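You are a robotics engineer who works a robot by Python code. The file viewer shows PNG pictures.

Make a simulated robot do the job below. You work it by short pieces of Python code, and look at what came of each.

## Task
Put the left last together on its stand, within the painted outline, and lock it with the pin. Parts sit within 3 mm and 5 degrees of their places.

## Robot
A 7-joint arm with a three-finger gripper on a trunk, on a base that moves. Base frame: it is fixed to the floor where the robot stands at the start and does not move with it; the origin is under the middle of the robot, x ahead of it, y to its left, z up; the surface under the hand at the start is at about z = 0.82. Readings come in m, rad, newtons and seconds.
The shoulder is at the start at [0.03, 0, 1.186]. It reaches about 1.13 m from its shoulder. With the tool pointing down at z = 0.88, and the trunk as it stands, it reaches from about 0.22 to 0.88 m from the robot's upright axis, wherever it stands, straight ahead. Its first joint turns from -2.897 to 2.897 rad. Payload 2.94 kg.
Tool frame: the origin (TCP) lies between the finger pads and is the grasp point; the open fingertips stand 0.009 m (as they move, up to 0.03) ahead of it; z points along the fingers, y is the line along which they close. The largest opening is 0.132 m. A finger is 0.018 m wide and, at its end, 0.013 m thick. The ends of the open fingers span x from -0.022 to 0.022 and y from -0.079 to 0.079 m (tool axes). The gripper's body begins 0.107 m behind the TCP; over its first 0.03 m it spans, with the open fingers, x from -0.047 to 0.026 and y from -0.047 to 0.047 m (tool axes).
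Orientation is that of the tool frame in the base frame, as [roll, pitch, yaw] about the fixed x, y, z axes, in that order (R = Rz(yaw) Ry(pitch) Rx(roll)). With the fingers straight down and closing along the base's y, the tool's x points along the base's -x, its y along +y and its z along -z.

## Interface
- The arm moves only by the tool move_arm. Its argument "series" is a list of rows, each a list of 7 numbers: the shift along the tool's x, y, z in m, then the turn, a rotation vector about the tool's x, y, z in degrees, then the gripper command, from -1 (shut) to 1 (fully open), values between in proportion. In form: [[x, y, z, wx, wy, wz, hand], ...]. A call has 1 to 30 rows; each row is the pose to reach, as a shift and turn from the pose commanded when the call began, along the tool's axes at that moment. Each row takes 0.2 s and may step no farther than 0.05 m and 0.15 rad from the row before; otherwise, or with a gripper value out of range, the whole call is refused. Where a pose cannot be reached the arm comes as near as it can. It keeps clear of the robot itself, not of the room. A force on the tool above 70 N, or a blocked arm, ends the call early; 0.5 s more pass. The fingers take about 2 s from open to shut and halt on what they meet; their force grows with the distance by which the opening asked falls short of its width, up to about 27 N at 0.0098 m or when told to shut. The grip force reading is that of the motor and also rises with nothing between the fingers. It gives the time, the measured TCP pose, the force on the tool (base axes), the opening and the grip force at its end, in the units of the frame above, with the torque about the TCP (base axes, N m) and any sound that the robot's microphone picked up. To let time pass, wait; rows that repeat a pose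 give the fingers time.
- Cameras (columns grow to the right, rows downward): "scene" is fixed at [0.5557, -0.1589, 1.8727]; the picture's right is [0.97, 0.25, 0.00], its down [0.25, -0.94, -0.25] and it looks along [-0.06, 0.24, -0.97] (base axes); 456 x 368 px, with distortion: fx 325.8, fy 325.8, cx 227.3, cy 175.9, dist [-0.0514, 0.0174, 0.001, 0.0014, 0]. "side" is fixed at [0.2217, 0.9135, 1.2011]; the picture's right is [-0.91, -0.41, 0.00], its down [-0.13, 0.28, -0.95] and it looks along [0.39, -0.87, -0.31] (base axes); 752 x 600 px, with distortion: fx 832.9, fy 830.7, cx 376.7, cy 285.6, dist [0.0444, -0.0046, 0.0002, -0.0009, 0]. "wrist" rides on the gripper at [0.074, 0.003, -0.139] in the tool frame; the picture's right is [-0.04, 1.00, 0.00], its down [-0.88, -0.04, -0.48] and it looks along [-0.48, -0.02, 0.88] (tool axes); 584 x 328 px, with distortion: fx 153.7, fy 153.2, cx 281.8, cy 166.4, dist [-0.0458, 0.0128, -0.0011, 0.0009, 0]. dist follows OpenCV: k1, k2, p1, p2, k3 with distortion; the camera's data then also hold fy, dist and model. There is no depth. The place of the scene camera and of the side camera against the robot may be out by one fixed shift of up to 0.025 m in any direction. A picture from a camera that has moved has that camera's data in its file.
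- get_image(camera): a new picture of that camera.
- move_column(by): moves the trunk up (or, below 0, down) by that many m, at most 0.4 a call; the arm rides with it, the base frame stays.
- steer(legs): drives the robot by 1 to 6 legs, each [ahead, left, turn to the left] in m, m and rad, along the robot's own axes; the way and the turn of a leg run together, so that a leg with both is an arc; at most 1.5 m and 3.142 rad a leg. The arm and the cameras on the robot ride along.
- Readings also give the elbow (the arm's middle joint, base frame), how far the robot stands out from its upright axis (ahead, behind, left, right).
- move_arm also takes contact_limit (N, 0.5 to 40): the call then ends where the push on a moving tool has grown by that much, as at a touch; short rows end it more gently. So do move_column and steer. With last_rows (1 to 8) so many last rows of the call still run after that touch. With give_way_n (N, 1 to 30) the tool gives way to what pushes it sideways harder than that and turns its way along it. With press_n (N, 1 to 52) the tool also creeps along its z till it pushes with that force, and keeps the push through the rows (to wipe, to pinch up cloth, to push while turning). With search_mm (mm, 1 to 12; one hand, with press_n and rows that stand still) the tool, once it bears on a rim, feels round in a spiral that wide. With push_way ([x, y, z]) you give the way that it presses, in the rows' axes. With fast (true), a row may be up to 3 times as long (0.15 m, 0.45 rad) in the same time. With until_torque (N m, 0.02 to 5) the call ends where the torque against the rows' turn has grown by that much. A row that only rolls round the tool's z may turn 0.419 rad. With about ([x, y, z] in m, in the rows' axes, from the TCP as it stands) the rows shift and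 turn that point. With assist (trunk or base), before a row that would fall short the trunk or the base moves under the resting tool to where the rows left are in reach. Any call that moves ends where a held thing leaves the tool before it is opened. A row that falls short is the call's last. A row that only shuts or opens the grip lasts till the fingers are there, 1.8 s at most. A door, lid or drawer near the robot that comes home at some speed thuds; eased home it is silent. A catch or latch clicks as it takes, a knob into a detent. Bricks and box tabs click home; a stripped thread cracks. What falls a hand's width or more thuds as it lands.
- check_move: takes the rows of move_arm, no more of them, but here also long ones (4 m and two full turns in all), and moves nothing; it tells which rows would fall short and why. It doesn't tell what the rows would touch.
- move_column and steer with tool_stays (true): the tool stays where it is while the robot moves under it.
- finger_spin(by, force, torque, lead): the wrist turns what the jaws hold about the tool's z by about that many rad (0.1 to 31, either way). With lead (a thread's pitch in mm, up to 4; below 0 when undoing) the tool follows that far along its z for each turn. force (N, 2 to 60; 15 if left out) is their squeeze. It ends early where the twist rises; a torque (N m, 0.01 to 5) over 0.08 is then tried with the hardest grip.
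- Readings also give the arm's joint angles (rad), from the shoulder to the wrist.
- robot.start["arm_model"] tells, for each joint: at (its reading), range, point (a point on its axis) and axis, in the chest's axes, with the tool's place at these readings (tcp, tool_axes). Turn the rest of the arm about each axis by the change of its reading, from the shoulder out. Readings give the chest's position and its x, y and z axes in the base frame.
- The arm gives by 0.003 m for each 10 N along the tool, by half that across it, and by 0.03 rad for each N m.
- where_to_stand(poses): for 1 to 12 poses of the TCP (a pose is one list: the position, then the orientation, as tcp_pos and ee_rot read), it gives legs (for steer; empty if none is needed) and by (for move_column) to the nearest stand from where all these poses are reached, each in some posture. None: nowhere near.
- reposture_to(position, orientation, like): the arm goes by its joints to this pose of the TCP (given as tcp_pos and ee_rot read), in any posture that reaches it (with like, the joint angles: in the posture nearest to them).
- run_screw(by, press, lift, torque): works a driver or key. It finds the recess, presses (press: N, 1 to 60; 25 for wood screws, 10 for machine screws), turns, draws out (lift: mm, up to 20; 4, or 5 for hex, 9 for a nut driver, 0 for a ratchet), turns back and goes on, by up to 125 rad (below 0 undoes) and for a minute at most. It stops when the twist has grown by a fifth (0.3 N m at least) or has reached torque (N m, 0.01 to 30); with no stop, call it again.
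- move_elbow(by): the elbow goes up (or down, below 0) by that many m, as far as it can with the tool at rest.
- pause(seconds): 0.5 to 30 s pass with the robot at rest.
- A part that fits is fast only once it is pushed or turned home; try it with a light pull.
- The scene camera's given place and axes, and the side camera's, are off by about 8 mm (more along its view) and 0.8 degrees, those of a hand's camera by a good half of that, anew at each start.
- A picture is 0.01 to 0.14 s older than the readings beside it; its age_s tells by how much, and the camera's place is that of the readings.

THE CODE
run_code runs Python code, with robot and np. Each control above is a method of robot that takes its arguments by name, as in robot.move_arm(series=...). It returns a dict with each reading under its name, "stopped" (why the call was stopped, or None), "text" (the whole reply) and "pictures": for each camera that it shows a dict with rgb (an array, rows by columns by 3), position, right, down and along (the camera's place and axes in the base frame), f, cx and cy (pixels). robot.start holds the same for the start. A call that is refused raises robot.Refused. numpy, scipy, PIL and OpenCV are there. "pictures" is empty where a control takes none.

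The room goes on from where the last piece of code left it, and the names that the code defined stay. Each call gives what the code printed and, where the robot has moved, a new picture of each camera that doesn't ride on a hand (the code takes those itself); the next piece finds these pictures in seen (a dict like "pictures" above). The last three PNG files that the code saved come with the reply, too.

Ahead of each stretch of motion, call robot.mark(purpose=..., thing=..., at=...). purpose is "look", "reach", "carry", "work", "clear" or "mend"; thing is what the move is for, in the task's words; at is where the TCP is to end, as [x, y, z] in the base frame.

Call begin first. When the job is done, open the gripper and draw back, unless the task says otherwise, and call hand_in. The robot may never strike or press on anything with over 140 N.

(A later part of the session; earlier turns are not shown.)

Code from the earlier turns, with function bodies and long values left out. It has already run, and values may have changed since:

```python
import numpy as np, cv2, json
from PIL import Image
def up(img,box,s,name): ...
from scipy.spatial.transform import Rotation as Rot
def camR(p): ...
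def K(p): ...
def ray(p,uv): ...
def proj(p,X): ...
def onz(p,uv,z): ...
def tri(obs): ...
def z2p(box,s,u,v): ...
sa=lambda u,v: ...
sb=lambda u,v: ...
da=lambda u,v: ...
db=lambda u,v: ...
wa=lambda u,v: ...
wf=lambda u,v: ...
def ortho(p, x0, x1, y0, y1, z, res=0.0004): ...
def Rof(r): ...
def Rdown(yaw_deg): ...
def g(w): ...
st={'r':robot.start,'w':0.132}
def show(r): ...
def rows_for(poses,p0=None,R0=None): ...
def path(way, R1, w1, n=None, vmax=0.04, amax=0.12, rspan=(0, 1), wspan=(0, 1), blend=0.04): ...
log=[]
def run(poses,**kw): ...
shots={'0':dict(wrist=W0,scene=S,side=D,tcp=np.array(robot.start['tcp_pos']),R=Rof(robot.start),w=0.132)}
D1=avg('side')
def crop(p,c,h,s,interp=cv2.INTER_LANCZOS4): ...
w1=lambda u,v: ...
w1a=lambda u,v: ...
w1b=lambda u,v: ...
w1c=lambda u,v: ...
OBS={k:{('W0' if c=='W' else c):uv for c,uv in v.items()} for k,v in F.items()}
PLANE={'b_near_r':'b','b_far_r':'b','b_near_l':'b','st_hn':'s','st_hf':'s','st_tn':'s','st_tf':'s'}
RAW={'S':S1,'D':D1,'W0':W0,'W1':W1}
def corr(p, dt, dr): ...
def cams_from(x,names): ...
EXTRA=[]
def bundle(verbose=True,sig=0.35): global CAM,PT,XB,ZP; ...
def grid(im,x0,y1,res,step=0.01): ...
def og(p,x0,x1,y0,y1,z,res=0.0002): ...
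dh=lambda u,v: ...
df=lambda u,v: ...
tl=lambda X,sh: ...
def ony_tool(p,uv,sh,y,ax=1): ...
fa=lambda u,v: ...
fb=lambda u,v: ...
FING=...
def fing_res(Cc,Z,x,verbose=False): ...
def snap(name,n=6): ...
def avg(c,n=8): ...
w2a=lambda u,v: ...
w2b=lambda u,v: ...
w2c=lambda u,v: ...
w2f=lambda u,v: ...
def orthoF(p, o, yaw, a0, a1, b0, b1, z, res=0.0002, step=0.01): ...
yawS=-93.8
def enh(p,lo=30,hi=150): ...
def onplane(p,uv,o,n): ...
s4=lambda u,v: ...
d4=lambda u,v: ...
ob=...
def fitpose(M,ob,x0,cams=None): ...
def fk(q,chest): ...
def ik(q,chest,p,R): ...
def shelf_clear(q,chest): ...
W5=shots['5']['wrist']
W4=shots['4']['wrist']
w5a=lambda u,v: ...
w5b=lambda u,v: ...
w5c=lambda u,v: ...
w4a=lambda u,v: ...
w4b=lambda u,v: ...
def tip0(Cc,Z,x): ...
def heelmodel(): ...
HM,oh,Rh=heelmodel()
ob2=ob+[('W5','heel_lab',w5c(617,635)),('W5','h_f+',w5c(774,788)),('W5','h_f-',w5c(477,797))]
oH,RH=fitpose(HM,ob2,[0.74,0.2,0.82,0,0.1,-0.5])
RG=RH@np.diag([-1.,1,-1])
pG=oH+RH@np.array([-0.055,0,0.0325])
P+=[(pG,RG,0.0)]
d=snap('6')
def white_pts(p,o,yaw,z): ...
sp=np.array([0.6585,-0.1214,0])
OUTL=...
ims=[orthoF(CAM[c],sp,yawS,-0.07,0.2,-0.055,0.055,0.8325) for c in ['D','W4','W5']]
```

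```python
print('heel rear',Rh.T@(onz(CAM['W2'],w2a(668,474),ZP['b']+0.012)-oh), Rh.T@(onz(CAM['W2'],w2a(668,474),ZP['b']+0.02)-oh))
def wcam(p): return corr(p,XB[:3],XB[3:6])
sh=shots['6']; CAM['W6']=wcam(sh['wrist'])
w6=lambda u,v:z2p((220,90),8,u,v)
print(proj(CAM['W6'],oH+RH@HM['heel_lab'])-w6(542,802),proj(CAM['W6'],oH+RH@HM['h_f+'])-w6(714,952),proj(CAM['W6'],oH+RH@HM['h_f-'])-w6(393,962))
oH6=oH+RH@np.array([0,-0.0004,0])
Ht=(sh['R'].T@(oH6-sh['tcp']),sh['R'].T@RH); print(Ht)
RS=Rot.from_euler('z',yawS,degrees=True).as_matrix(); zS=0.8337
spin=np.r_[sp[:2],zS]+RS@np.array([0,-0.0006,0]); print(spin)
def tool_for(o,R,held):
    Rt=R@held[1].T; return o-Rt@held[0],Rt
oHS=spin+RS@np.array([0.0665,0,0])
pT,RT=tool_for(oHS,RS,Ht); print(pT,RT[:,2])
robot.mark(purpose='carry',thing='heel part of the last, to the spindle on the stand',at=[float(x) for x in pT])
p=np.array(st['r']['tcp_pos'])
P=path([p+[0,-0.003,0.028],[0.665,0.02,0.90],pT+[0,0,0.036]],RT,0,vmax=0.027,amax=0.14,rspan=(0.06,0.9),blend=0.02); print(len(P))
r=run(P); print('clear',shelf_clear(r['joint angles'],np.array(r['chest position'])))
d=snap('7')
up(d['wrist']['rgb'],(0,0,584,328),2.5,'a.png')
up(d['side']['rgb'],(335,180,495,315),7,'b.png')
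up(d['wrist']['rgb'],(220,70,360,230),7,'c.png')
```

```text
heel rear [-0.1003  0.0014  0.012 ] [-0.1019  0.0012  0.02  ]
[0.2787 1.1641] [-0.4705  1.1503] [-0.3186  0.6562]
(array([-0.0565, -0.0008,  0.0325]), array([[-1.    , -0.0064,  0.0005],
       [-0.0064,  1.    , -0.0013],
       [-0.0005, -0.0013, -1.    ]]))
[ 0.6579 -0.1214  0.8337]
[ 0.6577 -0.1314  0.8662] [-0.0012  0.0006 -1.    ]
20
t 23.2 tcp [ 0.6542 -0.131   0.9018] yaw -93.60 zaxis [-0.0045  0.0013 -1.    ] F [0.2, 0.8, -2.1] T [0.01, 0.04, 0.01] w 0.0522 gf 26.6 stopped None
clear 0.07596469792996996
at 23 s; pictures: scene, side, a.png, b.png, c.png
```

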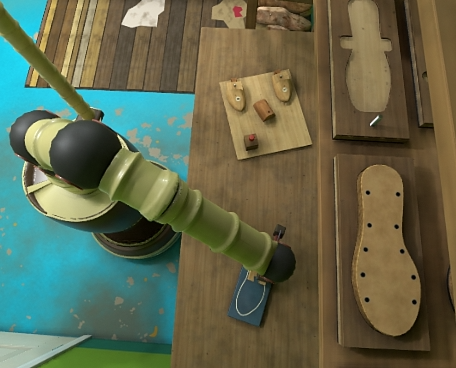

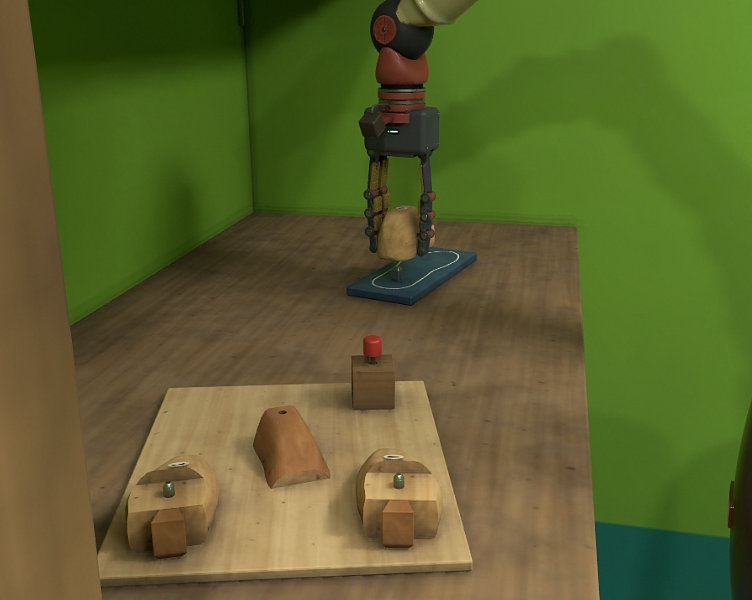

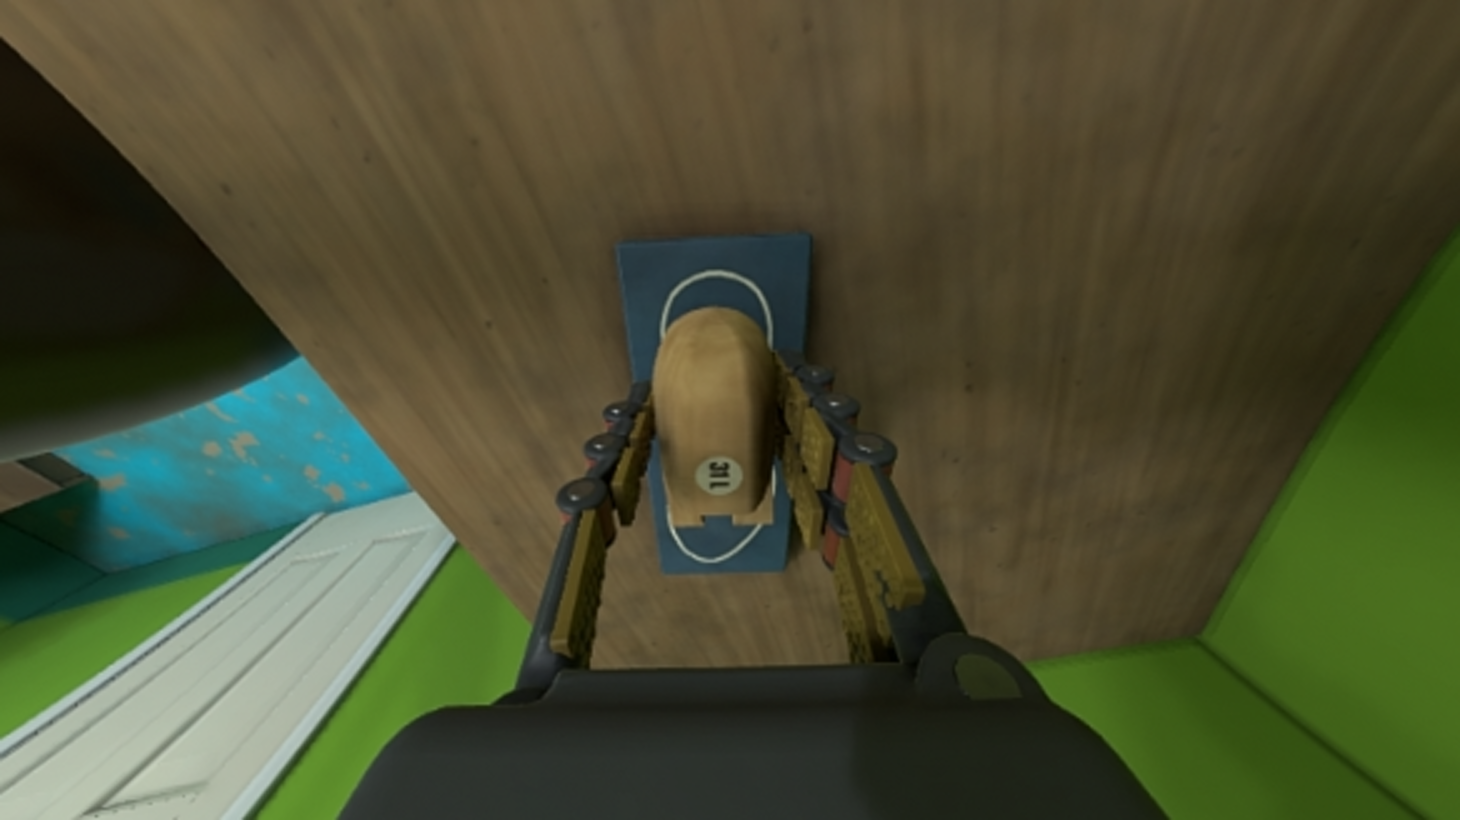

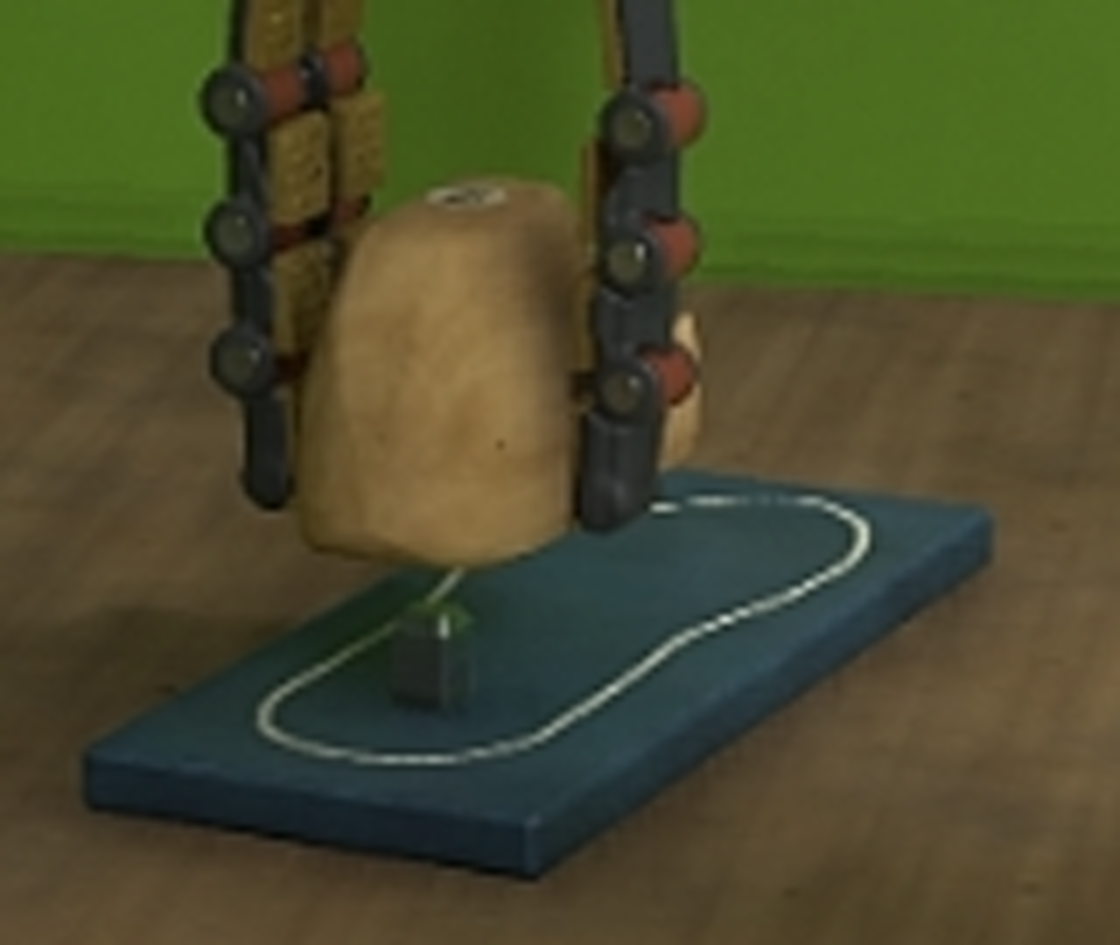

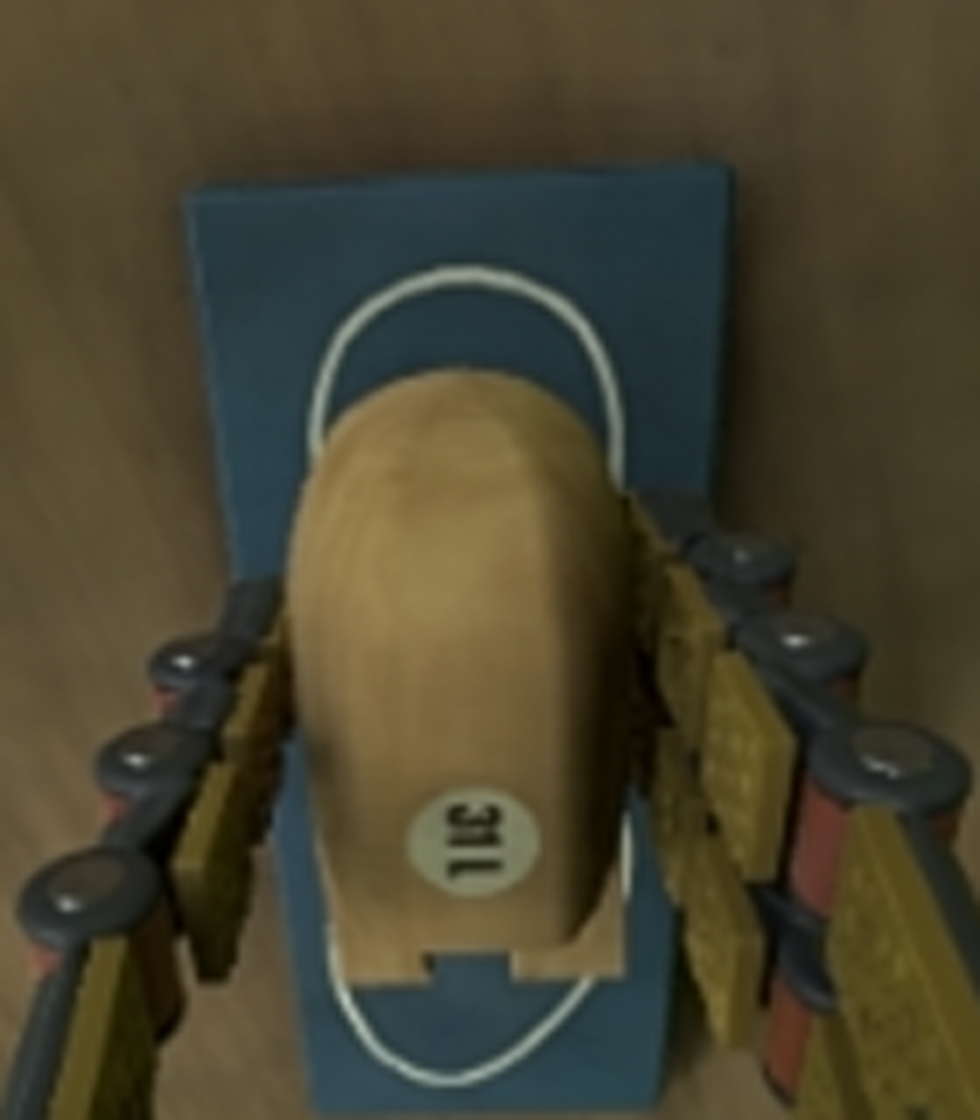

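```python
sh=shots['7']; W7=sh['wrist']; RAW['W7']=W7
w7=lambda u,v:z2p((220,70),7,u,v); w7f=lambda u,v:z2p((0,0),2.5,u,v)
OBS['st_hn']['W7']=w7(190,198); OBS['st_hf']['W7']=w7(727,171); OBS['st_tn']['W7']=w7(318,1112); OBS['st_tf']['W7']=w7(655,1105)
bundle(False)
for k in ['st_hn','st_hf','st_tn','st_tf']: print(k,PT[k],{c:tuple(np.round(proj(CAM[c],PT[k])-uv,1).tolist()) for c,uv in OBS[k].items()})
OUTL=[(-0.038,0,(1,0)),(-0.012,0.029,(0,1)),(-0.012,-0.029,(0,1)),(0.173,-0.01,(1,0)),(0.14,0.027,(0,1)),(0.14,-0.036,(0,1))]
for c in ['S','D','W1','W4','W5','W7']: print('  ',c,np.round(white_pts(CAM[c],sp,yawS,ZP['s'])*1000,1))
HM,oh,Rh=heelmodel()
HM['rear']=np.array([-0.1005,0.0,0.014])
d7=lambda u,v:z2p((335,180),7,u,v)
o_pred=sh['tcp']+sh['R']@Ht[0]; R_pred=sh['R']@Ht[1]
ob7=[('W7','heel_lab',w7(473,842)),('W7','h_f+',w7(625,975)),('W7','h_f-',w7(343,982)),('W7','h_m+',w7(513,977)),('W7','h_m-',w7(427,980)),('W7','rear',w7(463,368)),('D','heel_lab',d7(467,197))]
for c,k,uv in ob7: print(k,proj(CAM[c],o_pred+R_pred@HM[k])-uv)
o7,R7=fitpose(HM,ob7,np.r_[o_pred,Rot.from_matrix(R_pred).as_euler('xyz')])
print('pred',o_pred,Rot.from_matrix(R_pred).as_euler('xyz',degrees=True))
Image.fromarray(orthoF(CAM['W7'],sp,yawS,-0.07,0.2,-0.055,0.055,ZP['s'])).save('a.png')
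```

```text
cost 78.56646572987553 wrist [-0.005  -0.0048 -0.0022] [-0.2392 -0.0946 -0.0145] sd [0.0003 0.0006 0.0009] [0.077  0.0663 0.0735]
scene [-0.0014 -0.0002  0.0015] [ 0.6269 -0.159   0.1684] side [-0.0028  0.001   0.0039] [-0.065   0.6374  0.5527] shift [ 0.0088  0.     -0.0124] {'t': np.float64(0.82), 'b': np.float64(0.8293027148763298), 's': np.float64(0.8321964425133599)} [0.02   0.0012 0.0011]
st_hn [ 0.6122 -0.0619  0.8322] {'S': (-0.2, 0.3), 'D': (-0.2, 0.1), 'W1': (-0.2, 0.0), 'W5': (0.2, 0.1), 'W7': (-0.2, -0.1)}
st_hf [ 0.7084 -0.0675  0.8321] {'S': (-0.0, -0.4), 'D': (0.5, -0.7), 'W1': (0.2, -0.2), 'W2': (-0.2, -0.2), 'W5': (-0.1, 0.2), 'W7': (0.5, -0.2)}
st_tn [ 0.5963 -0.3018  0.8321] {'S': (0.4, -0.2), 'D': (-0.1, 0.1), 'W0': (-0.6, 0.6), 'W7': (-0.4, 0.1)}
st_tf [ 0.6933 -0.3095  0.8324] {'S': (-0.3, 0.2), 'D': (0.0, 0.5), 'W0': (0.1, -0.2), 'W1': (-0.1, -0.0), 'W5': (0.4, -0.7), 'W7': (0.2, 0.4)}
   S [-2.5 -3.  -2.9 -2.4 -4.6 -1.4]
   D [3.3 0.4 1.  2.9 1.3 0.4]
   W1 [-1.  -0.4 -0.6  nan -1.4 -0.1]
   W4 [ 0.2 -1.5 -1.3  0.8 -2.7 -1.8]
   W5 [ 0.3 -0.9 -0.8  1.8 -0.7 -0.7]
   W7 [-3.1 -1.4  nan -1.2 -3.7 -1.7]
heel_lab [-0.5294  0.2993]
h_f+ [-1.1618  0.3306]
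h_f- [-1.0139  0.0022]
h_m+ [0.0413 0.1837]
h_m- [ 0.0498 -0.2385]
rear [-1.607   1.2056]
heel_lab [ 0.1407 -0.3493]
[ 0.6508 -0.1868  0.8696] [  0.6189  -0.1011 -94.2264] [-0.  -0.2 -0.5  0.4 -0.5 -0.4  0.6  0.1  0.6 -0.5 -0.3  0.6 -0.4 -0.4]
pred [ 0.6497 -0.1873  0.8693] [ -0.1904   0.0252 -93.9622]
at 23 s; pictures: a.png
```

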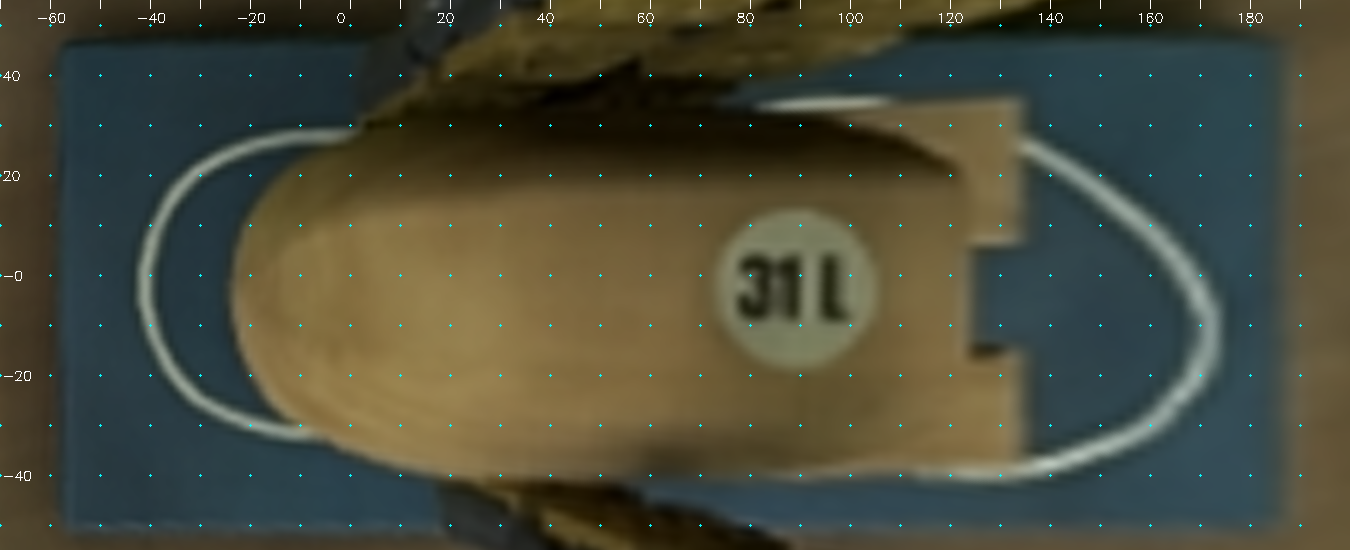

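```python
p7=np.array(st['r']['tcp_pos']); R7t=Rof(st['r'])
Rt=Rot.from_euler('z',0.3,degrees=True).as_matrix()@Rot.from_rotvec(np.cross(R7[:,2],[0,0,1])*0.5).as_matrix()@R7t
tgt=p7+RS@np.array([-0.0013,0.0014,0]); print(tgt,Rt[:,2])
robot.mark(purpose='carry',thing='heel part of the last, onto the spindle',at=[float(tgt[0]),float(tgt[1]),0.865])
r=run(path([[tgt[0],tgt[1],0.890]],Rt,0,n=3))
err=np.array(r['tcp_pos'])[:2]-tgt[:2]; print('err',err)
P=[(np.array([tgt[0],tgt[1],z]),Rt,0) for z in np.linspace(0.887,0.8625,8)]
r=run(P,contact_limit=6); print(r['text'])
d=snap('8')
up(d['side']['rgb'],(335,200,495,315),7,'b.png')
up(d['wrist']['rgb'],(220,70,360,240),7,'c.png')
```

```text
[ 0.6557 -0.1298  0.9018] [-0.0099  0.0025 -0.9999]
t 24.1 tcp [ 0.6563 -0.1294  0.8899] yaw -93.60 zaxis [-0.0025  0.0012 -1.    ] F [-0.3, 0.6, -1.7] T [-0.03, -0.03, -0.02] w 0.0522 gf 26.6 stopped None
err [0.0006 0.0004]
t 25.2 tcp [ 0.6563 -0.1316  0.8873] yaw -93.08 zaxis [-0.0182  0.007  -0.9998] F [-0.1, -0.3, -1.1] T [0.02, 0.0, -0.03] w 0.0522 gf 25.7 stopped stopped in row 3: the force on the tool changed by as much as was asked; the commanded pose now lies on the row's line, as far along as the tool got
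time_s: 25.2
tcp_pos: [0.6563, -0.1316, 0.8873]
ee_rot: [-3.123, -0.006, 1.517]
contact_force: [-0.1, -0.3, -1.1]
ft_torque: [0.02, 0.0, -0.03]
width: 0.0522
grip_force: 25.7
joint angles: [0.211, 0.431, 0.354, 1.419, 0.007, 0.949, 1.408]
elbow: [0.3056, -0.0588, 1.37]
joints allow a turn about the tool's z of: [1.571, -4.363]
trunk travel left (down, up): [-0.102, 0.438]
robot x, y, heading: [0.0016, 0.0028, -0.001]
stands out: [0.718, 0.27, 0.271, 0.27]
chest position: [0.0053, -0.001, 1.0375]
chest axes: [[1.0, 0.0, -0.0054], [0.0, 1.0, 0.0001], [0.0054, -0.0001, 1.0]]
stopped in row 3: the force on the tool changed by as much as was asked; the commanded pose now lies on the row's line, as far along as the tool got
at 25 s; pictures: scene, side, b.png, c.png
```

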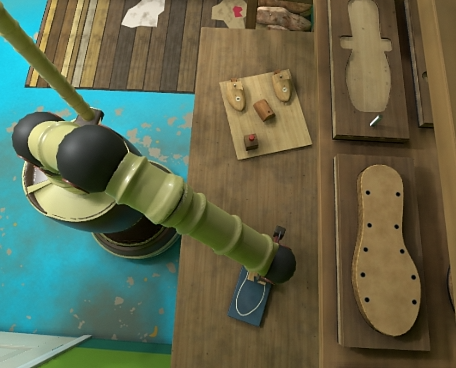

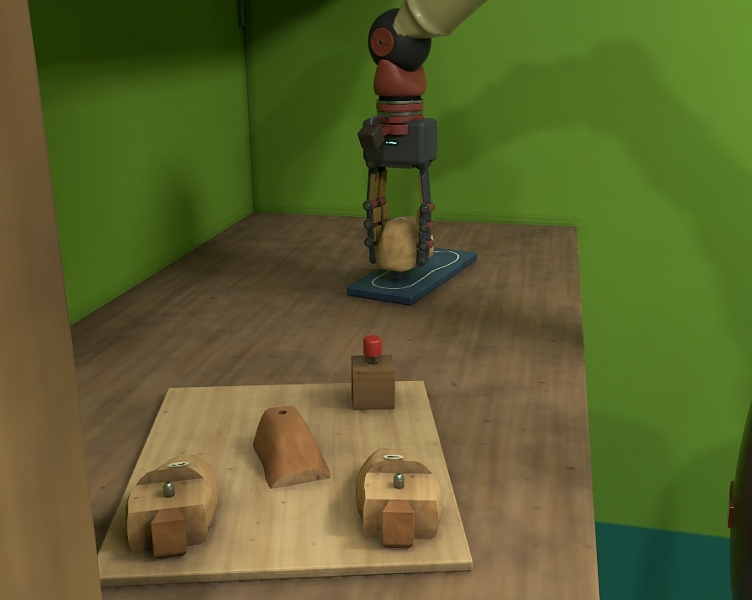

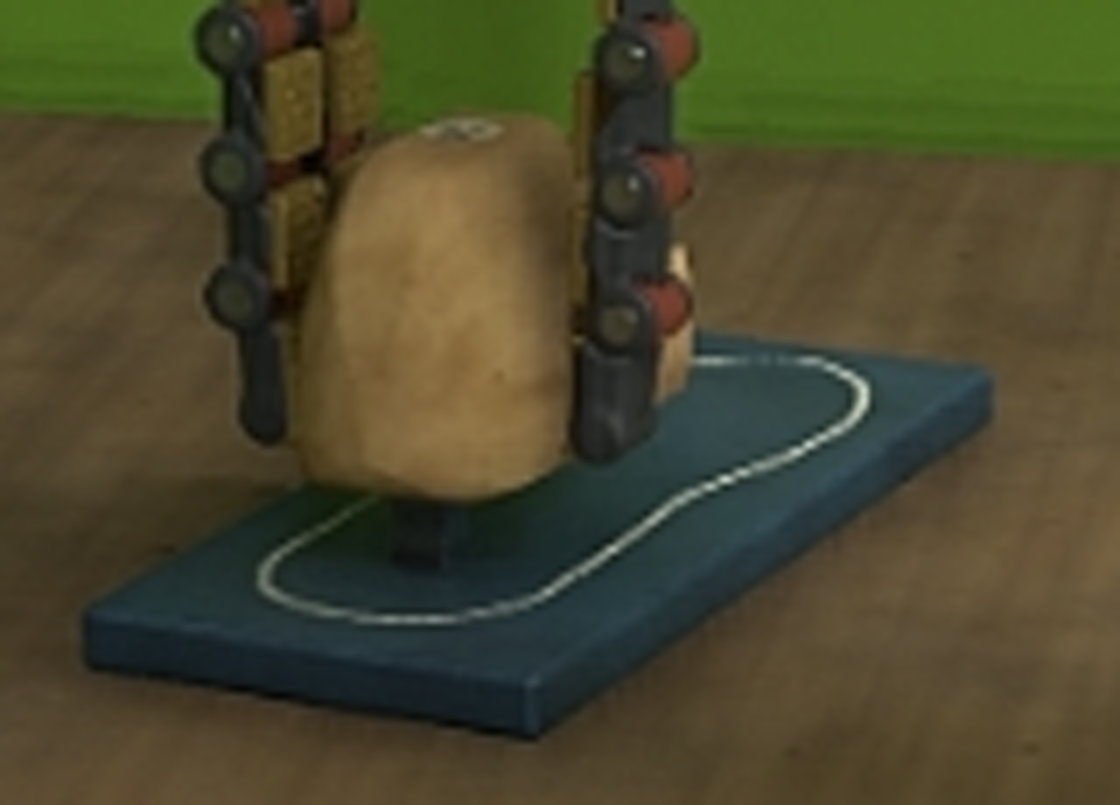

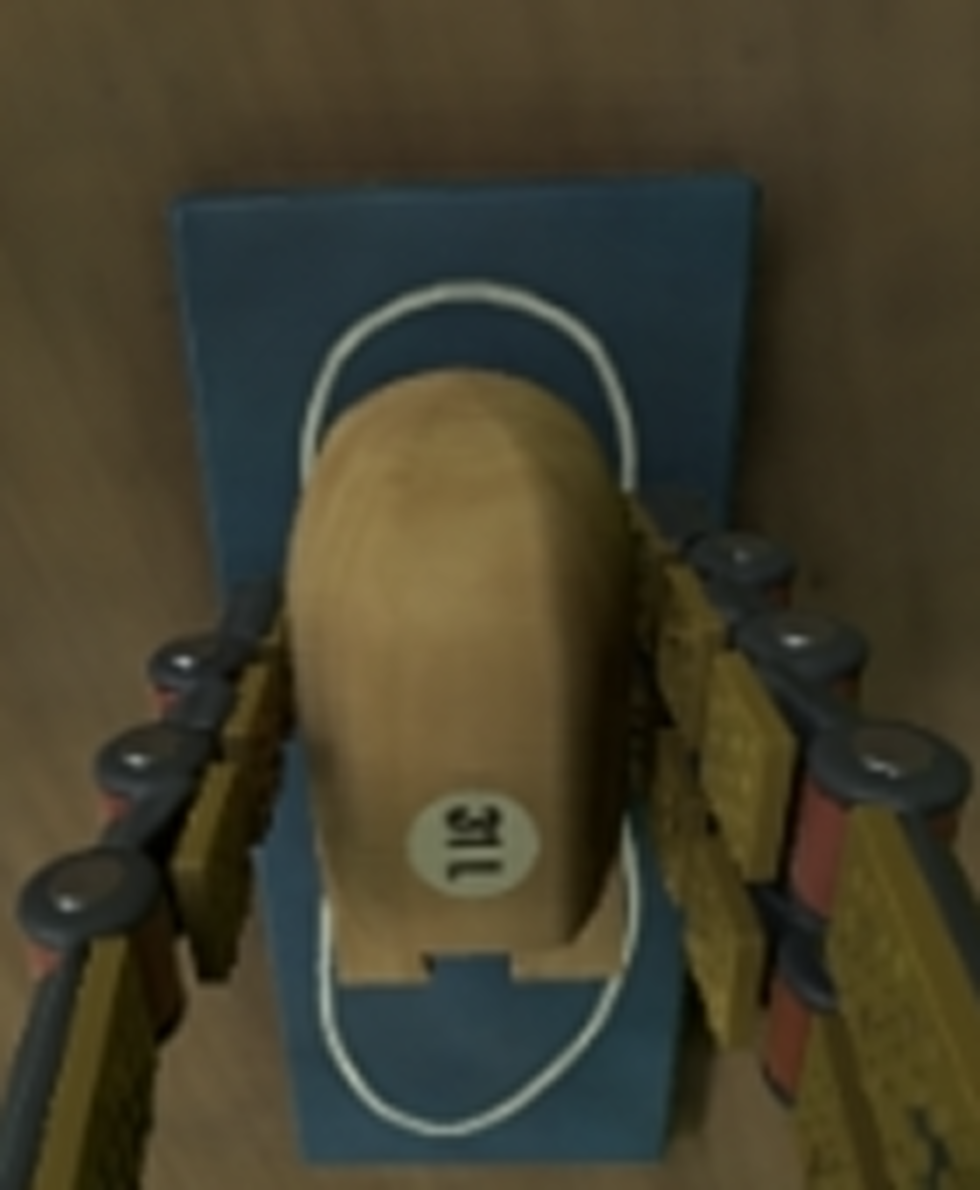

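```python
sh7=shots['7']
# heel in the wrist camera's own frame (rigid)
def in_cam(o,R,c): return camR(c)@(o-c['position']),camR(c)@R
def from_cam(h,c): return c['position']+camR(c).T@h[0],camR(c).T@h[1]
Hc=in_cam(o7,R7,CAM['W7'])
sh=shots['8']; CAM['W8']=wcam(sh['wrist']); 
OUTL=[(-0.040,-0.002,(1,0)),(-0.016,0.027,(0,1)),(-0.016,-0.030,(0,1)),(0.172,-0.012,(1,0)),(0.14,0.025,(0,1)),(0.14,-0.037,(0,1))]
for c in ['W7','W8']:
    wp=white_pts(CAM[c],sp,yawS,ZP['s']); o,R=from_cam(Hc,CAM[c]); hs=o+R@np.array([-0.0658,0,0])
    print(c,np.round(wp*1000,1),'hole in stand frame',RS.T@(hs-np.r_[sp[:2],ZP['s']]),Rot.from_matrix(RS.T@R).as_euler('xyz',degrees=True))
Image.fromarray(orthoF(CAM['W8'],sp,yawS,-0.07,0.2,-0.055,0.055,ZP['s'])).save('a.png')
up(sh['side']['rgb'],(370,240,440,295),18,'b.png')
up(sh7['side']['rgb'],(370,240,440,295),18,'c.png')
```

```text
W7 [-1.  -0.2  3.  -0.2 -1.7 -0.7] hole in stand frame [-0.     -0.0028  0.0373] [ 0.6189 -0.1011 -0.4264]
W8 [ 0.9 -0.6  3.4  3.3  0.2 -2. ] hole in stand frame [ 0.0012 -0.0029  0.0239] [-0.0947  0.3427  0.1099]
at 25 s; pictures: a.png, b.png, c.png
```

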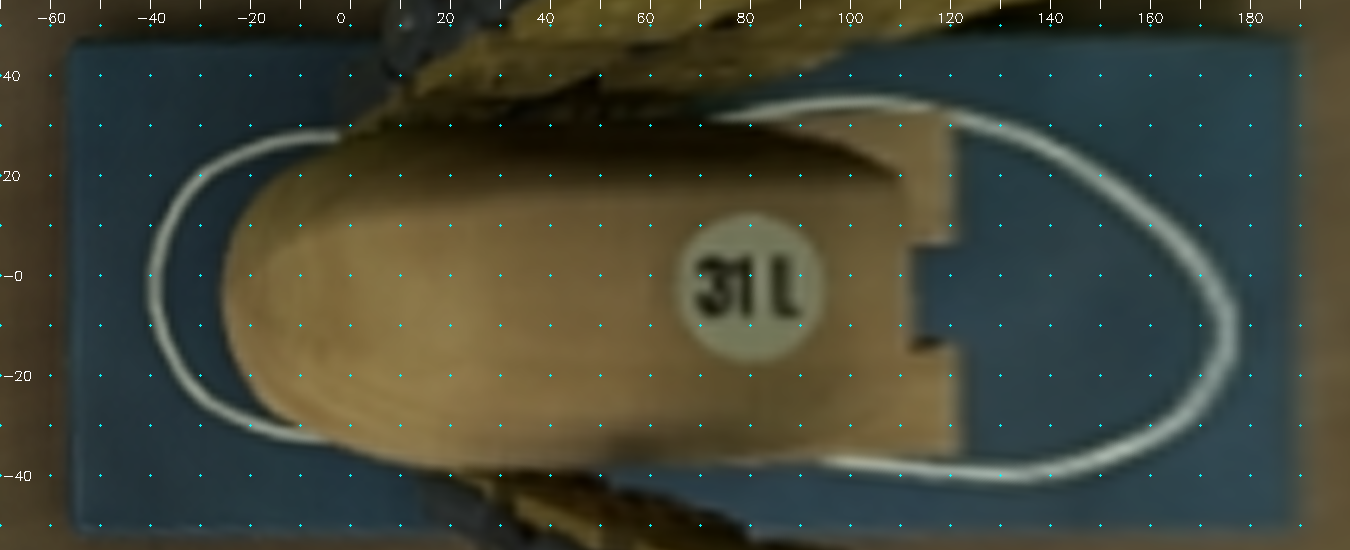

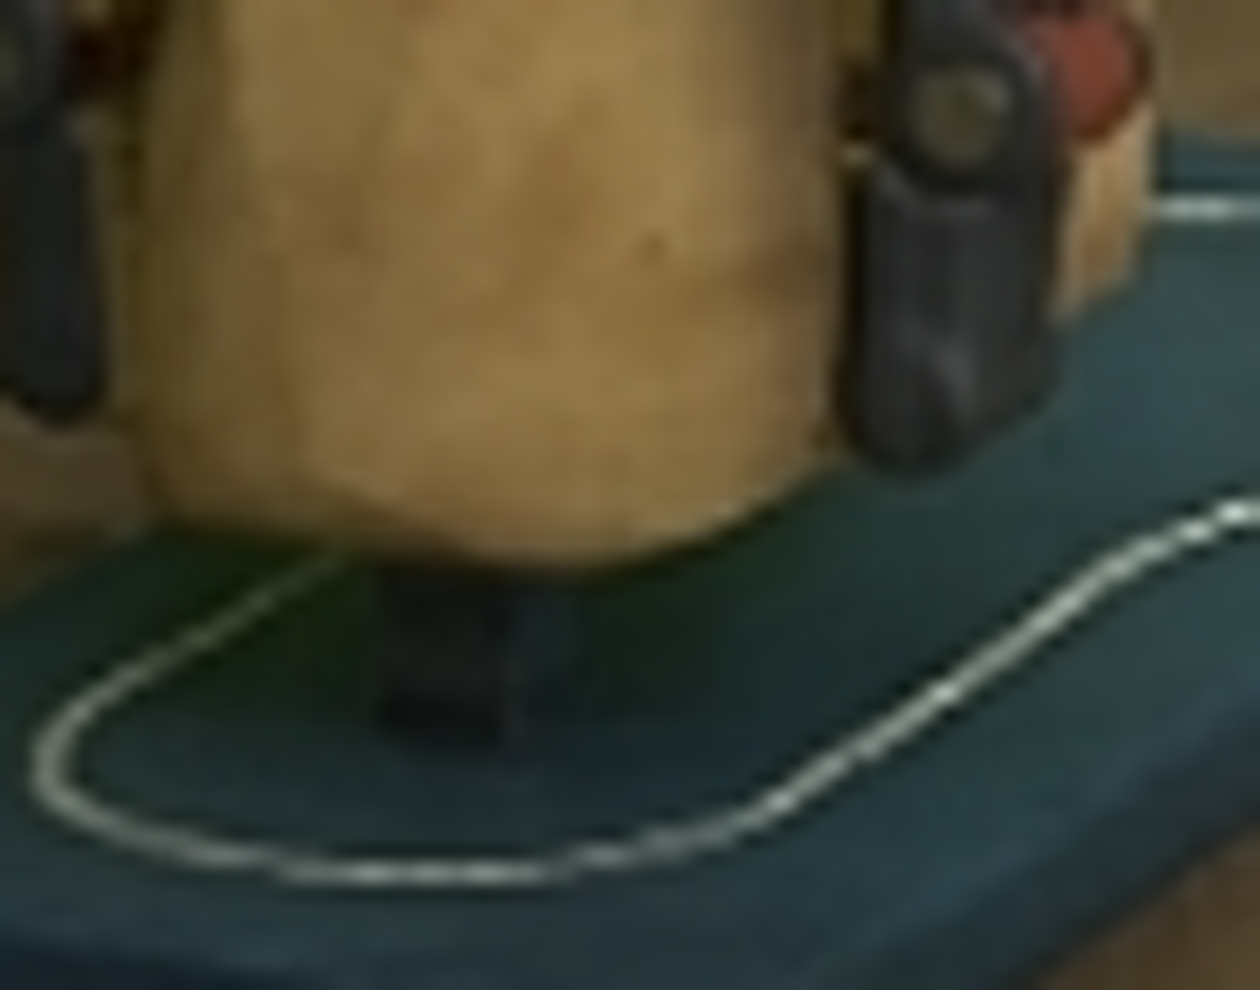

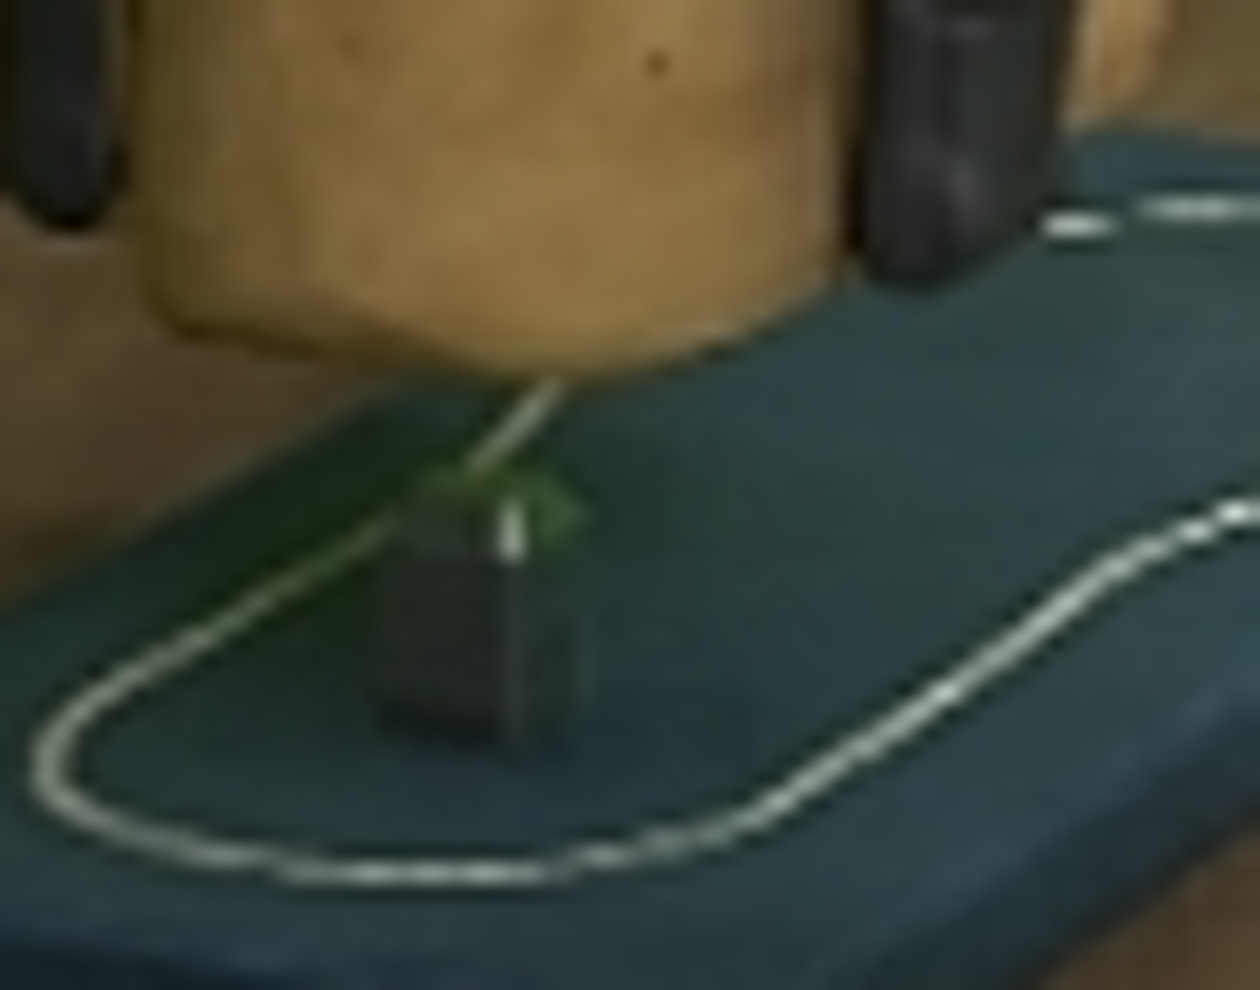

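```python
def rel(steps,w,**kw):
    # steps: shifts in base axes from the commanded pose
    R0=Rof(st['r']); ws=w if np.ndim(w) else [w]*len(steps)
    rows=[[*map(float,R0.T@np.array(s)),0,0,0,g(x)] for s,x in zip(steps,ws)]
    r=robot.move_arm(series=rows,**kw); st['r']=r; st['w']=ws[-1]; show(r); log.append(r['text']); return r
dl=RS@np.array([-0.002,0.0005,0])
steps=[dl+[0,0,0.0003],dl]+[dl+[0,0,-z] for z in np.linspace(0.003,0.026,8)]
r=rel(steps,0,contact_limit=11)
d=snap('9')
up(d['side']['rgb'],(335,200,495,315),7,'b.png')
up(d['wrist']['rgb'],(220,70,360,250),7,'c.png')
```

```text
t 28.1 tcp [ 0.6574 -0.1272  0.866 ] yaw -93.03 zaxis [-0.0083  0.0064 -0.9999] F [1.7, 0.8, -0.2] T [0.04, 0.01, -0.05] w 0.0522 gf 25.7 stopped stopped in row 10: the force on the tool changed by as much as was asked; the commanded pose now lies on the row's line, as far along as the tool got
at 28 s; pictures: scene, side, b.png, c.png
```

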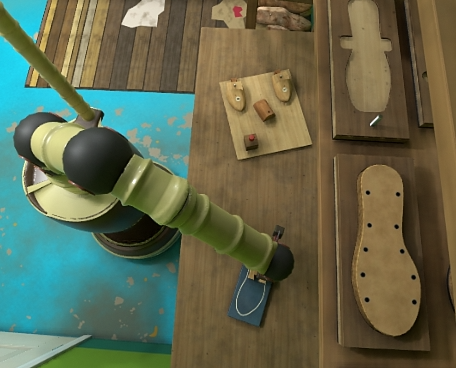

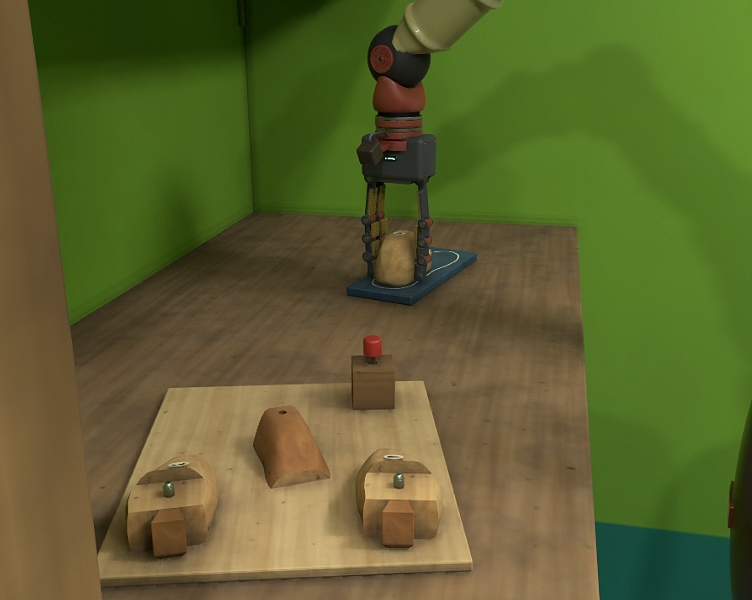

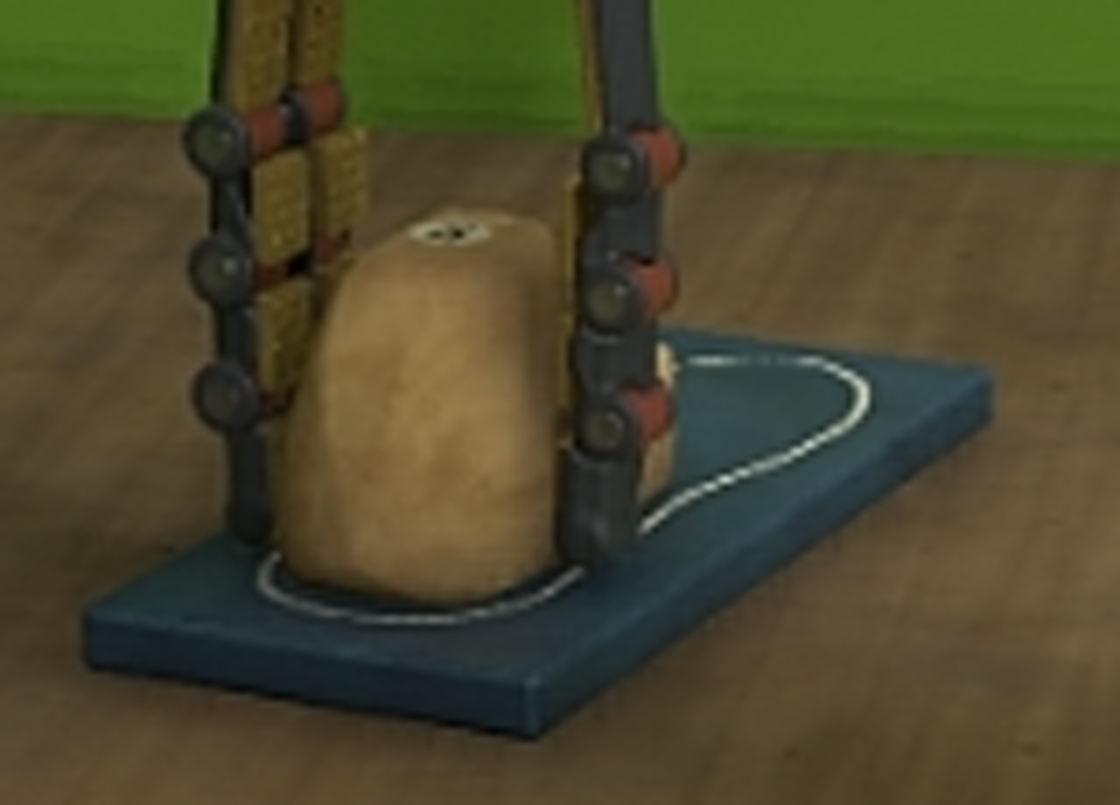

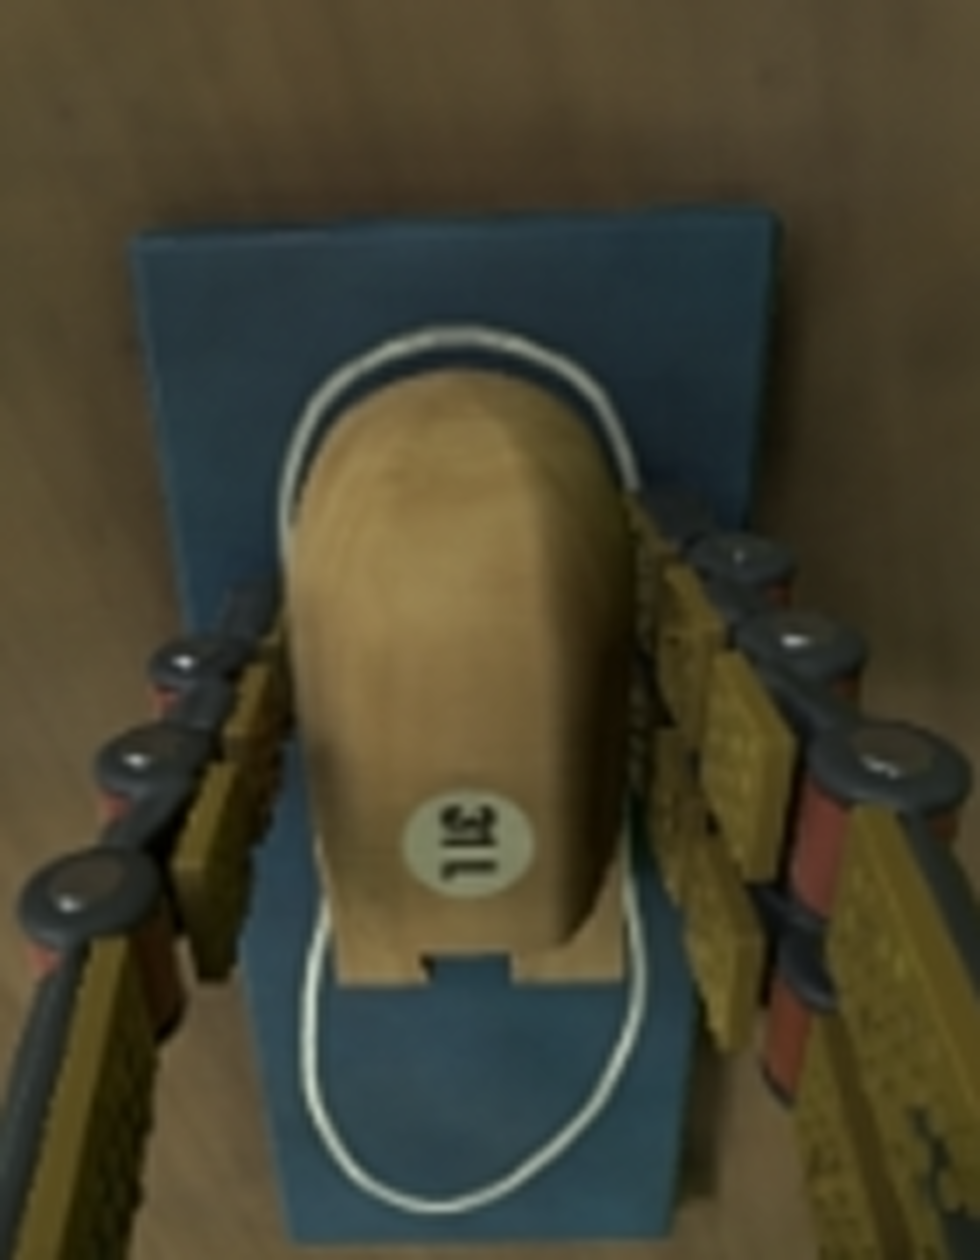

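```python
from scipy.ndimage import map_coordinates, gaussian_filter1d
def outline(c,z):
    res=0.0004; im=orthoF(CAM[c],sp,yawS,-0.06,0.19,-0.05,0.05,z,res,step=None).astype(float)[...,0]
    pts=[]
    for t in np.radians(np.arange(-150,151,3)):
        cen=np.array([0.115,-0.003]); dr=np.array([np.cos(t),np.sin(t)]); s=np.linspace(0.02,0.075,220); Q=cen+s[:,None]*dr
        v=map_coordinates(im,[(0.05-Q[:,1])/res,(Q[:,0]+0.06)/res],order=1)
        i=np.argmax(v*(np.abs(Q[:,1])<0.044)*(Q[:,0]<0.183)); m=np.abs(s-s[i])<0.004; w=np.clip(v-(v[i]+np.median(v))/2,0,None)*m
        if v[i]>100: pts.append(cen+dr*(w@s)/w.sum())
    return np.array(pts)
O=outline('W5',0.8322); Os=gaussian_filter1d(O,1.5,axis=0,mode='nearest'); T_=np.gradient(Os,axis=0); N_=np.c_[T_[:,1],-T_[:,0]]; N_/=np.linalg.norm(N_,axis=1)[:,None]
FP=Os-0.0035*N_-np.array([0.0665,-0.0006])
print(np.round(FP[::4]*1000,1).tolist())
for dl_ in [0,-4,-7,-9,-11,-13]:
    t=np.radians(dl_); u=FP@np.array([np.cos(t),np.sin(t)]); v=FP@np.array([-np.sin(t),np.cos(t)])
    wl=np.clip(v-v.max()+0.0007,0,None); wr=np.clip(-v+v.min()+0.0007,0,None)
    print(dl_,'left support',round(1000*(wl@u)/wl.sum(),1),round(v.max()*1000,1),'right',round(1000*(wr@u)/wr.sum(),1),round(v.min()*1000,1))
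for k in ['tenB1','tenB2','fB_c1','fB_c2','fB_lab']: print(k,PT[k])
up(D1['rgb'],(115,445,235,565),9,'a.png')
up(D1['rgb'],(345,440,455,560),9,'b.png')
```

```text
[[6.3, -25.4], [17.1, -27.8], [26.5, -30.1], [34.4, -31.5], [41.8, -32.4], [48.9, -33.2], [56.1, -33.7], [63.9, -33.7], [72.4, -32.7], [81.4, -29.9], [94.8, -21.0], [103.3, -10.8], [100.7, -1.4], [93.7, 7.7], [85.3, 14.5], [77.8, 19.8], [70.9, 24.1], [63.9, 27.0], [56.9, 29.2], [49.7, 31.0], [42.0, 32.4], [33.7, 32.6], [24.3, 31.8], [12.9, 30.1], [-2.5, 27.9]]
0 left support 35.7 32.7 right 59.2 -33.8
-4 left support 37.6 35.3 right 53.4 -29.7
-7 left support 39.0 37.2 right 44.5 -27.1
-9 left support 40.2 38.6 right 38.3 -25.7
-11 left support 41.6 40.0 right 33.8 -24.5
-13 left support 43.6 41.4 right 26.8 -23.4
tenB1 [0.5533 0.5141 0.8601]
tenB2 [0.5704 0.5256 0.8613]
fB_c1 [0.5513 0.4943 0.8614]
fB_c2 [0.5923 0.5233 0.8619]
fB_lab [0.6037 0.4512 0.8582]
at 28 s; pictures: a.png, b.png
```

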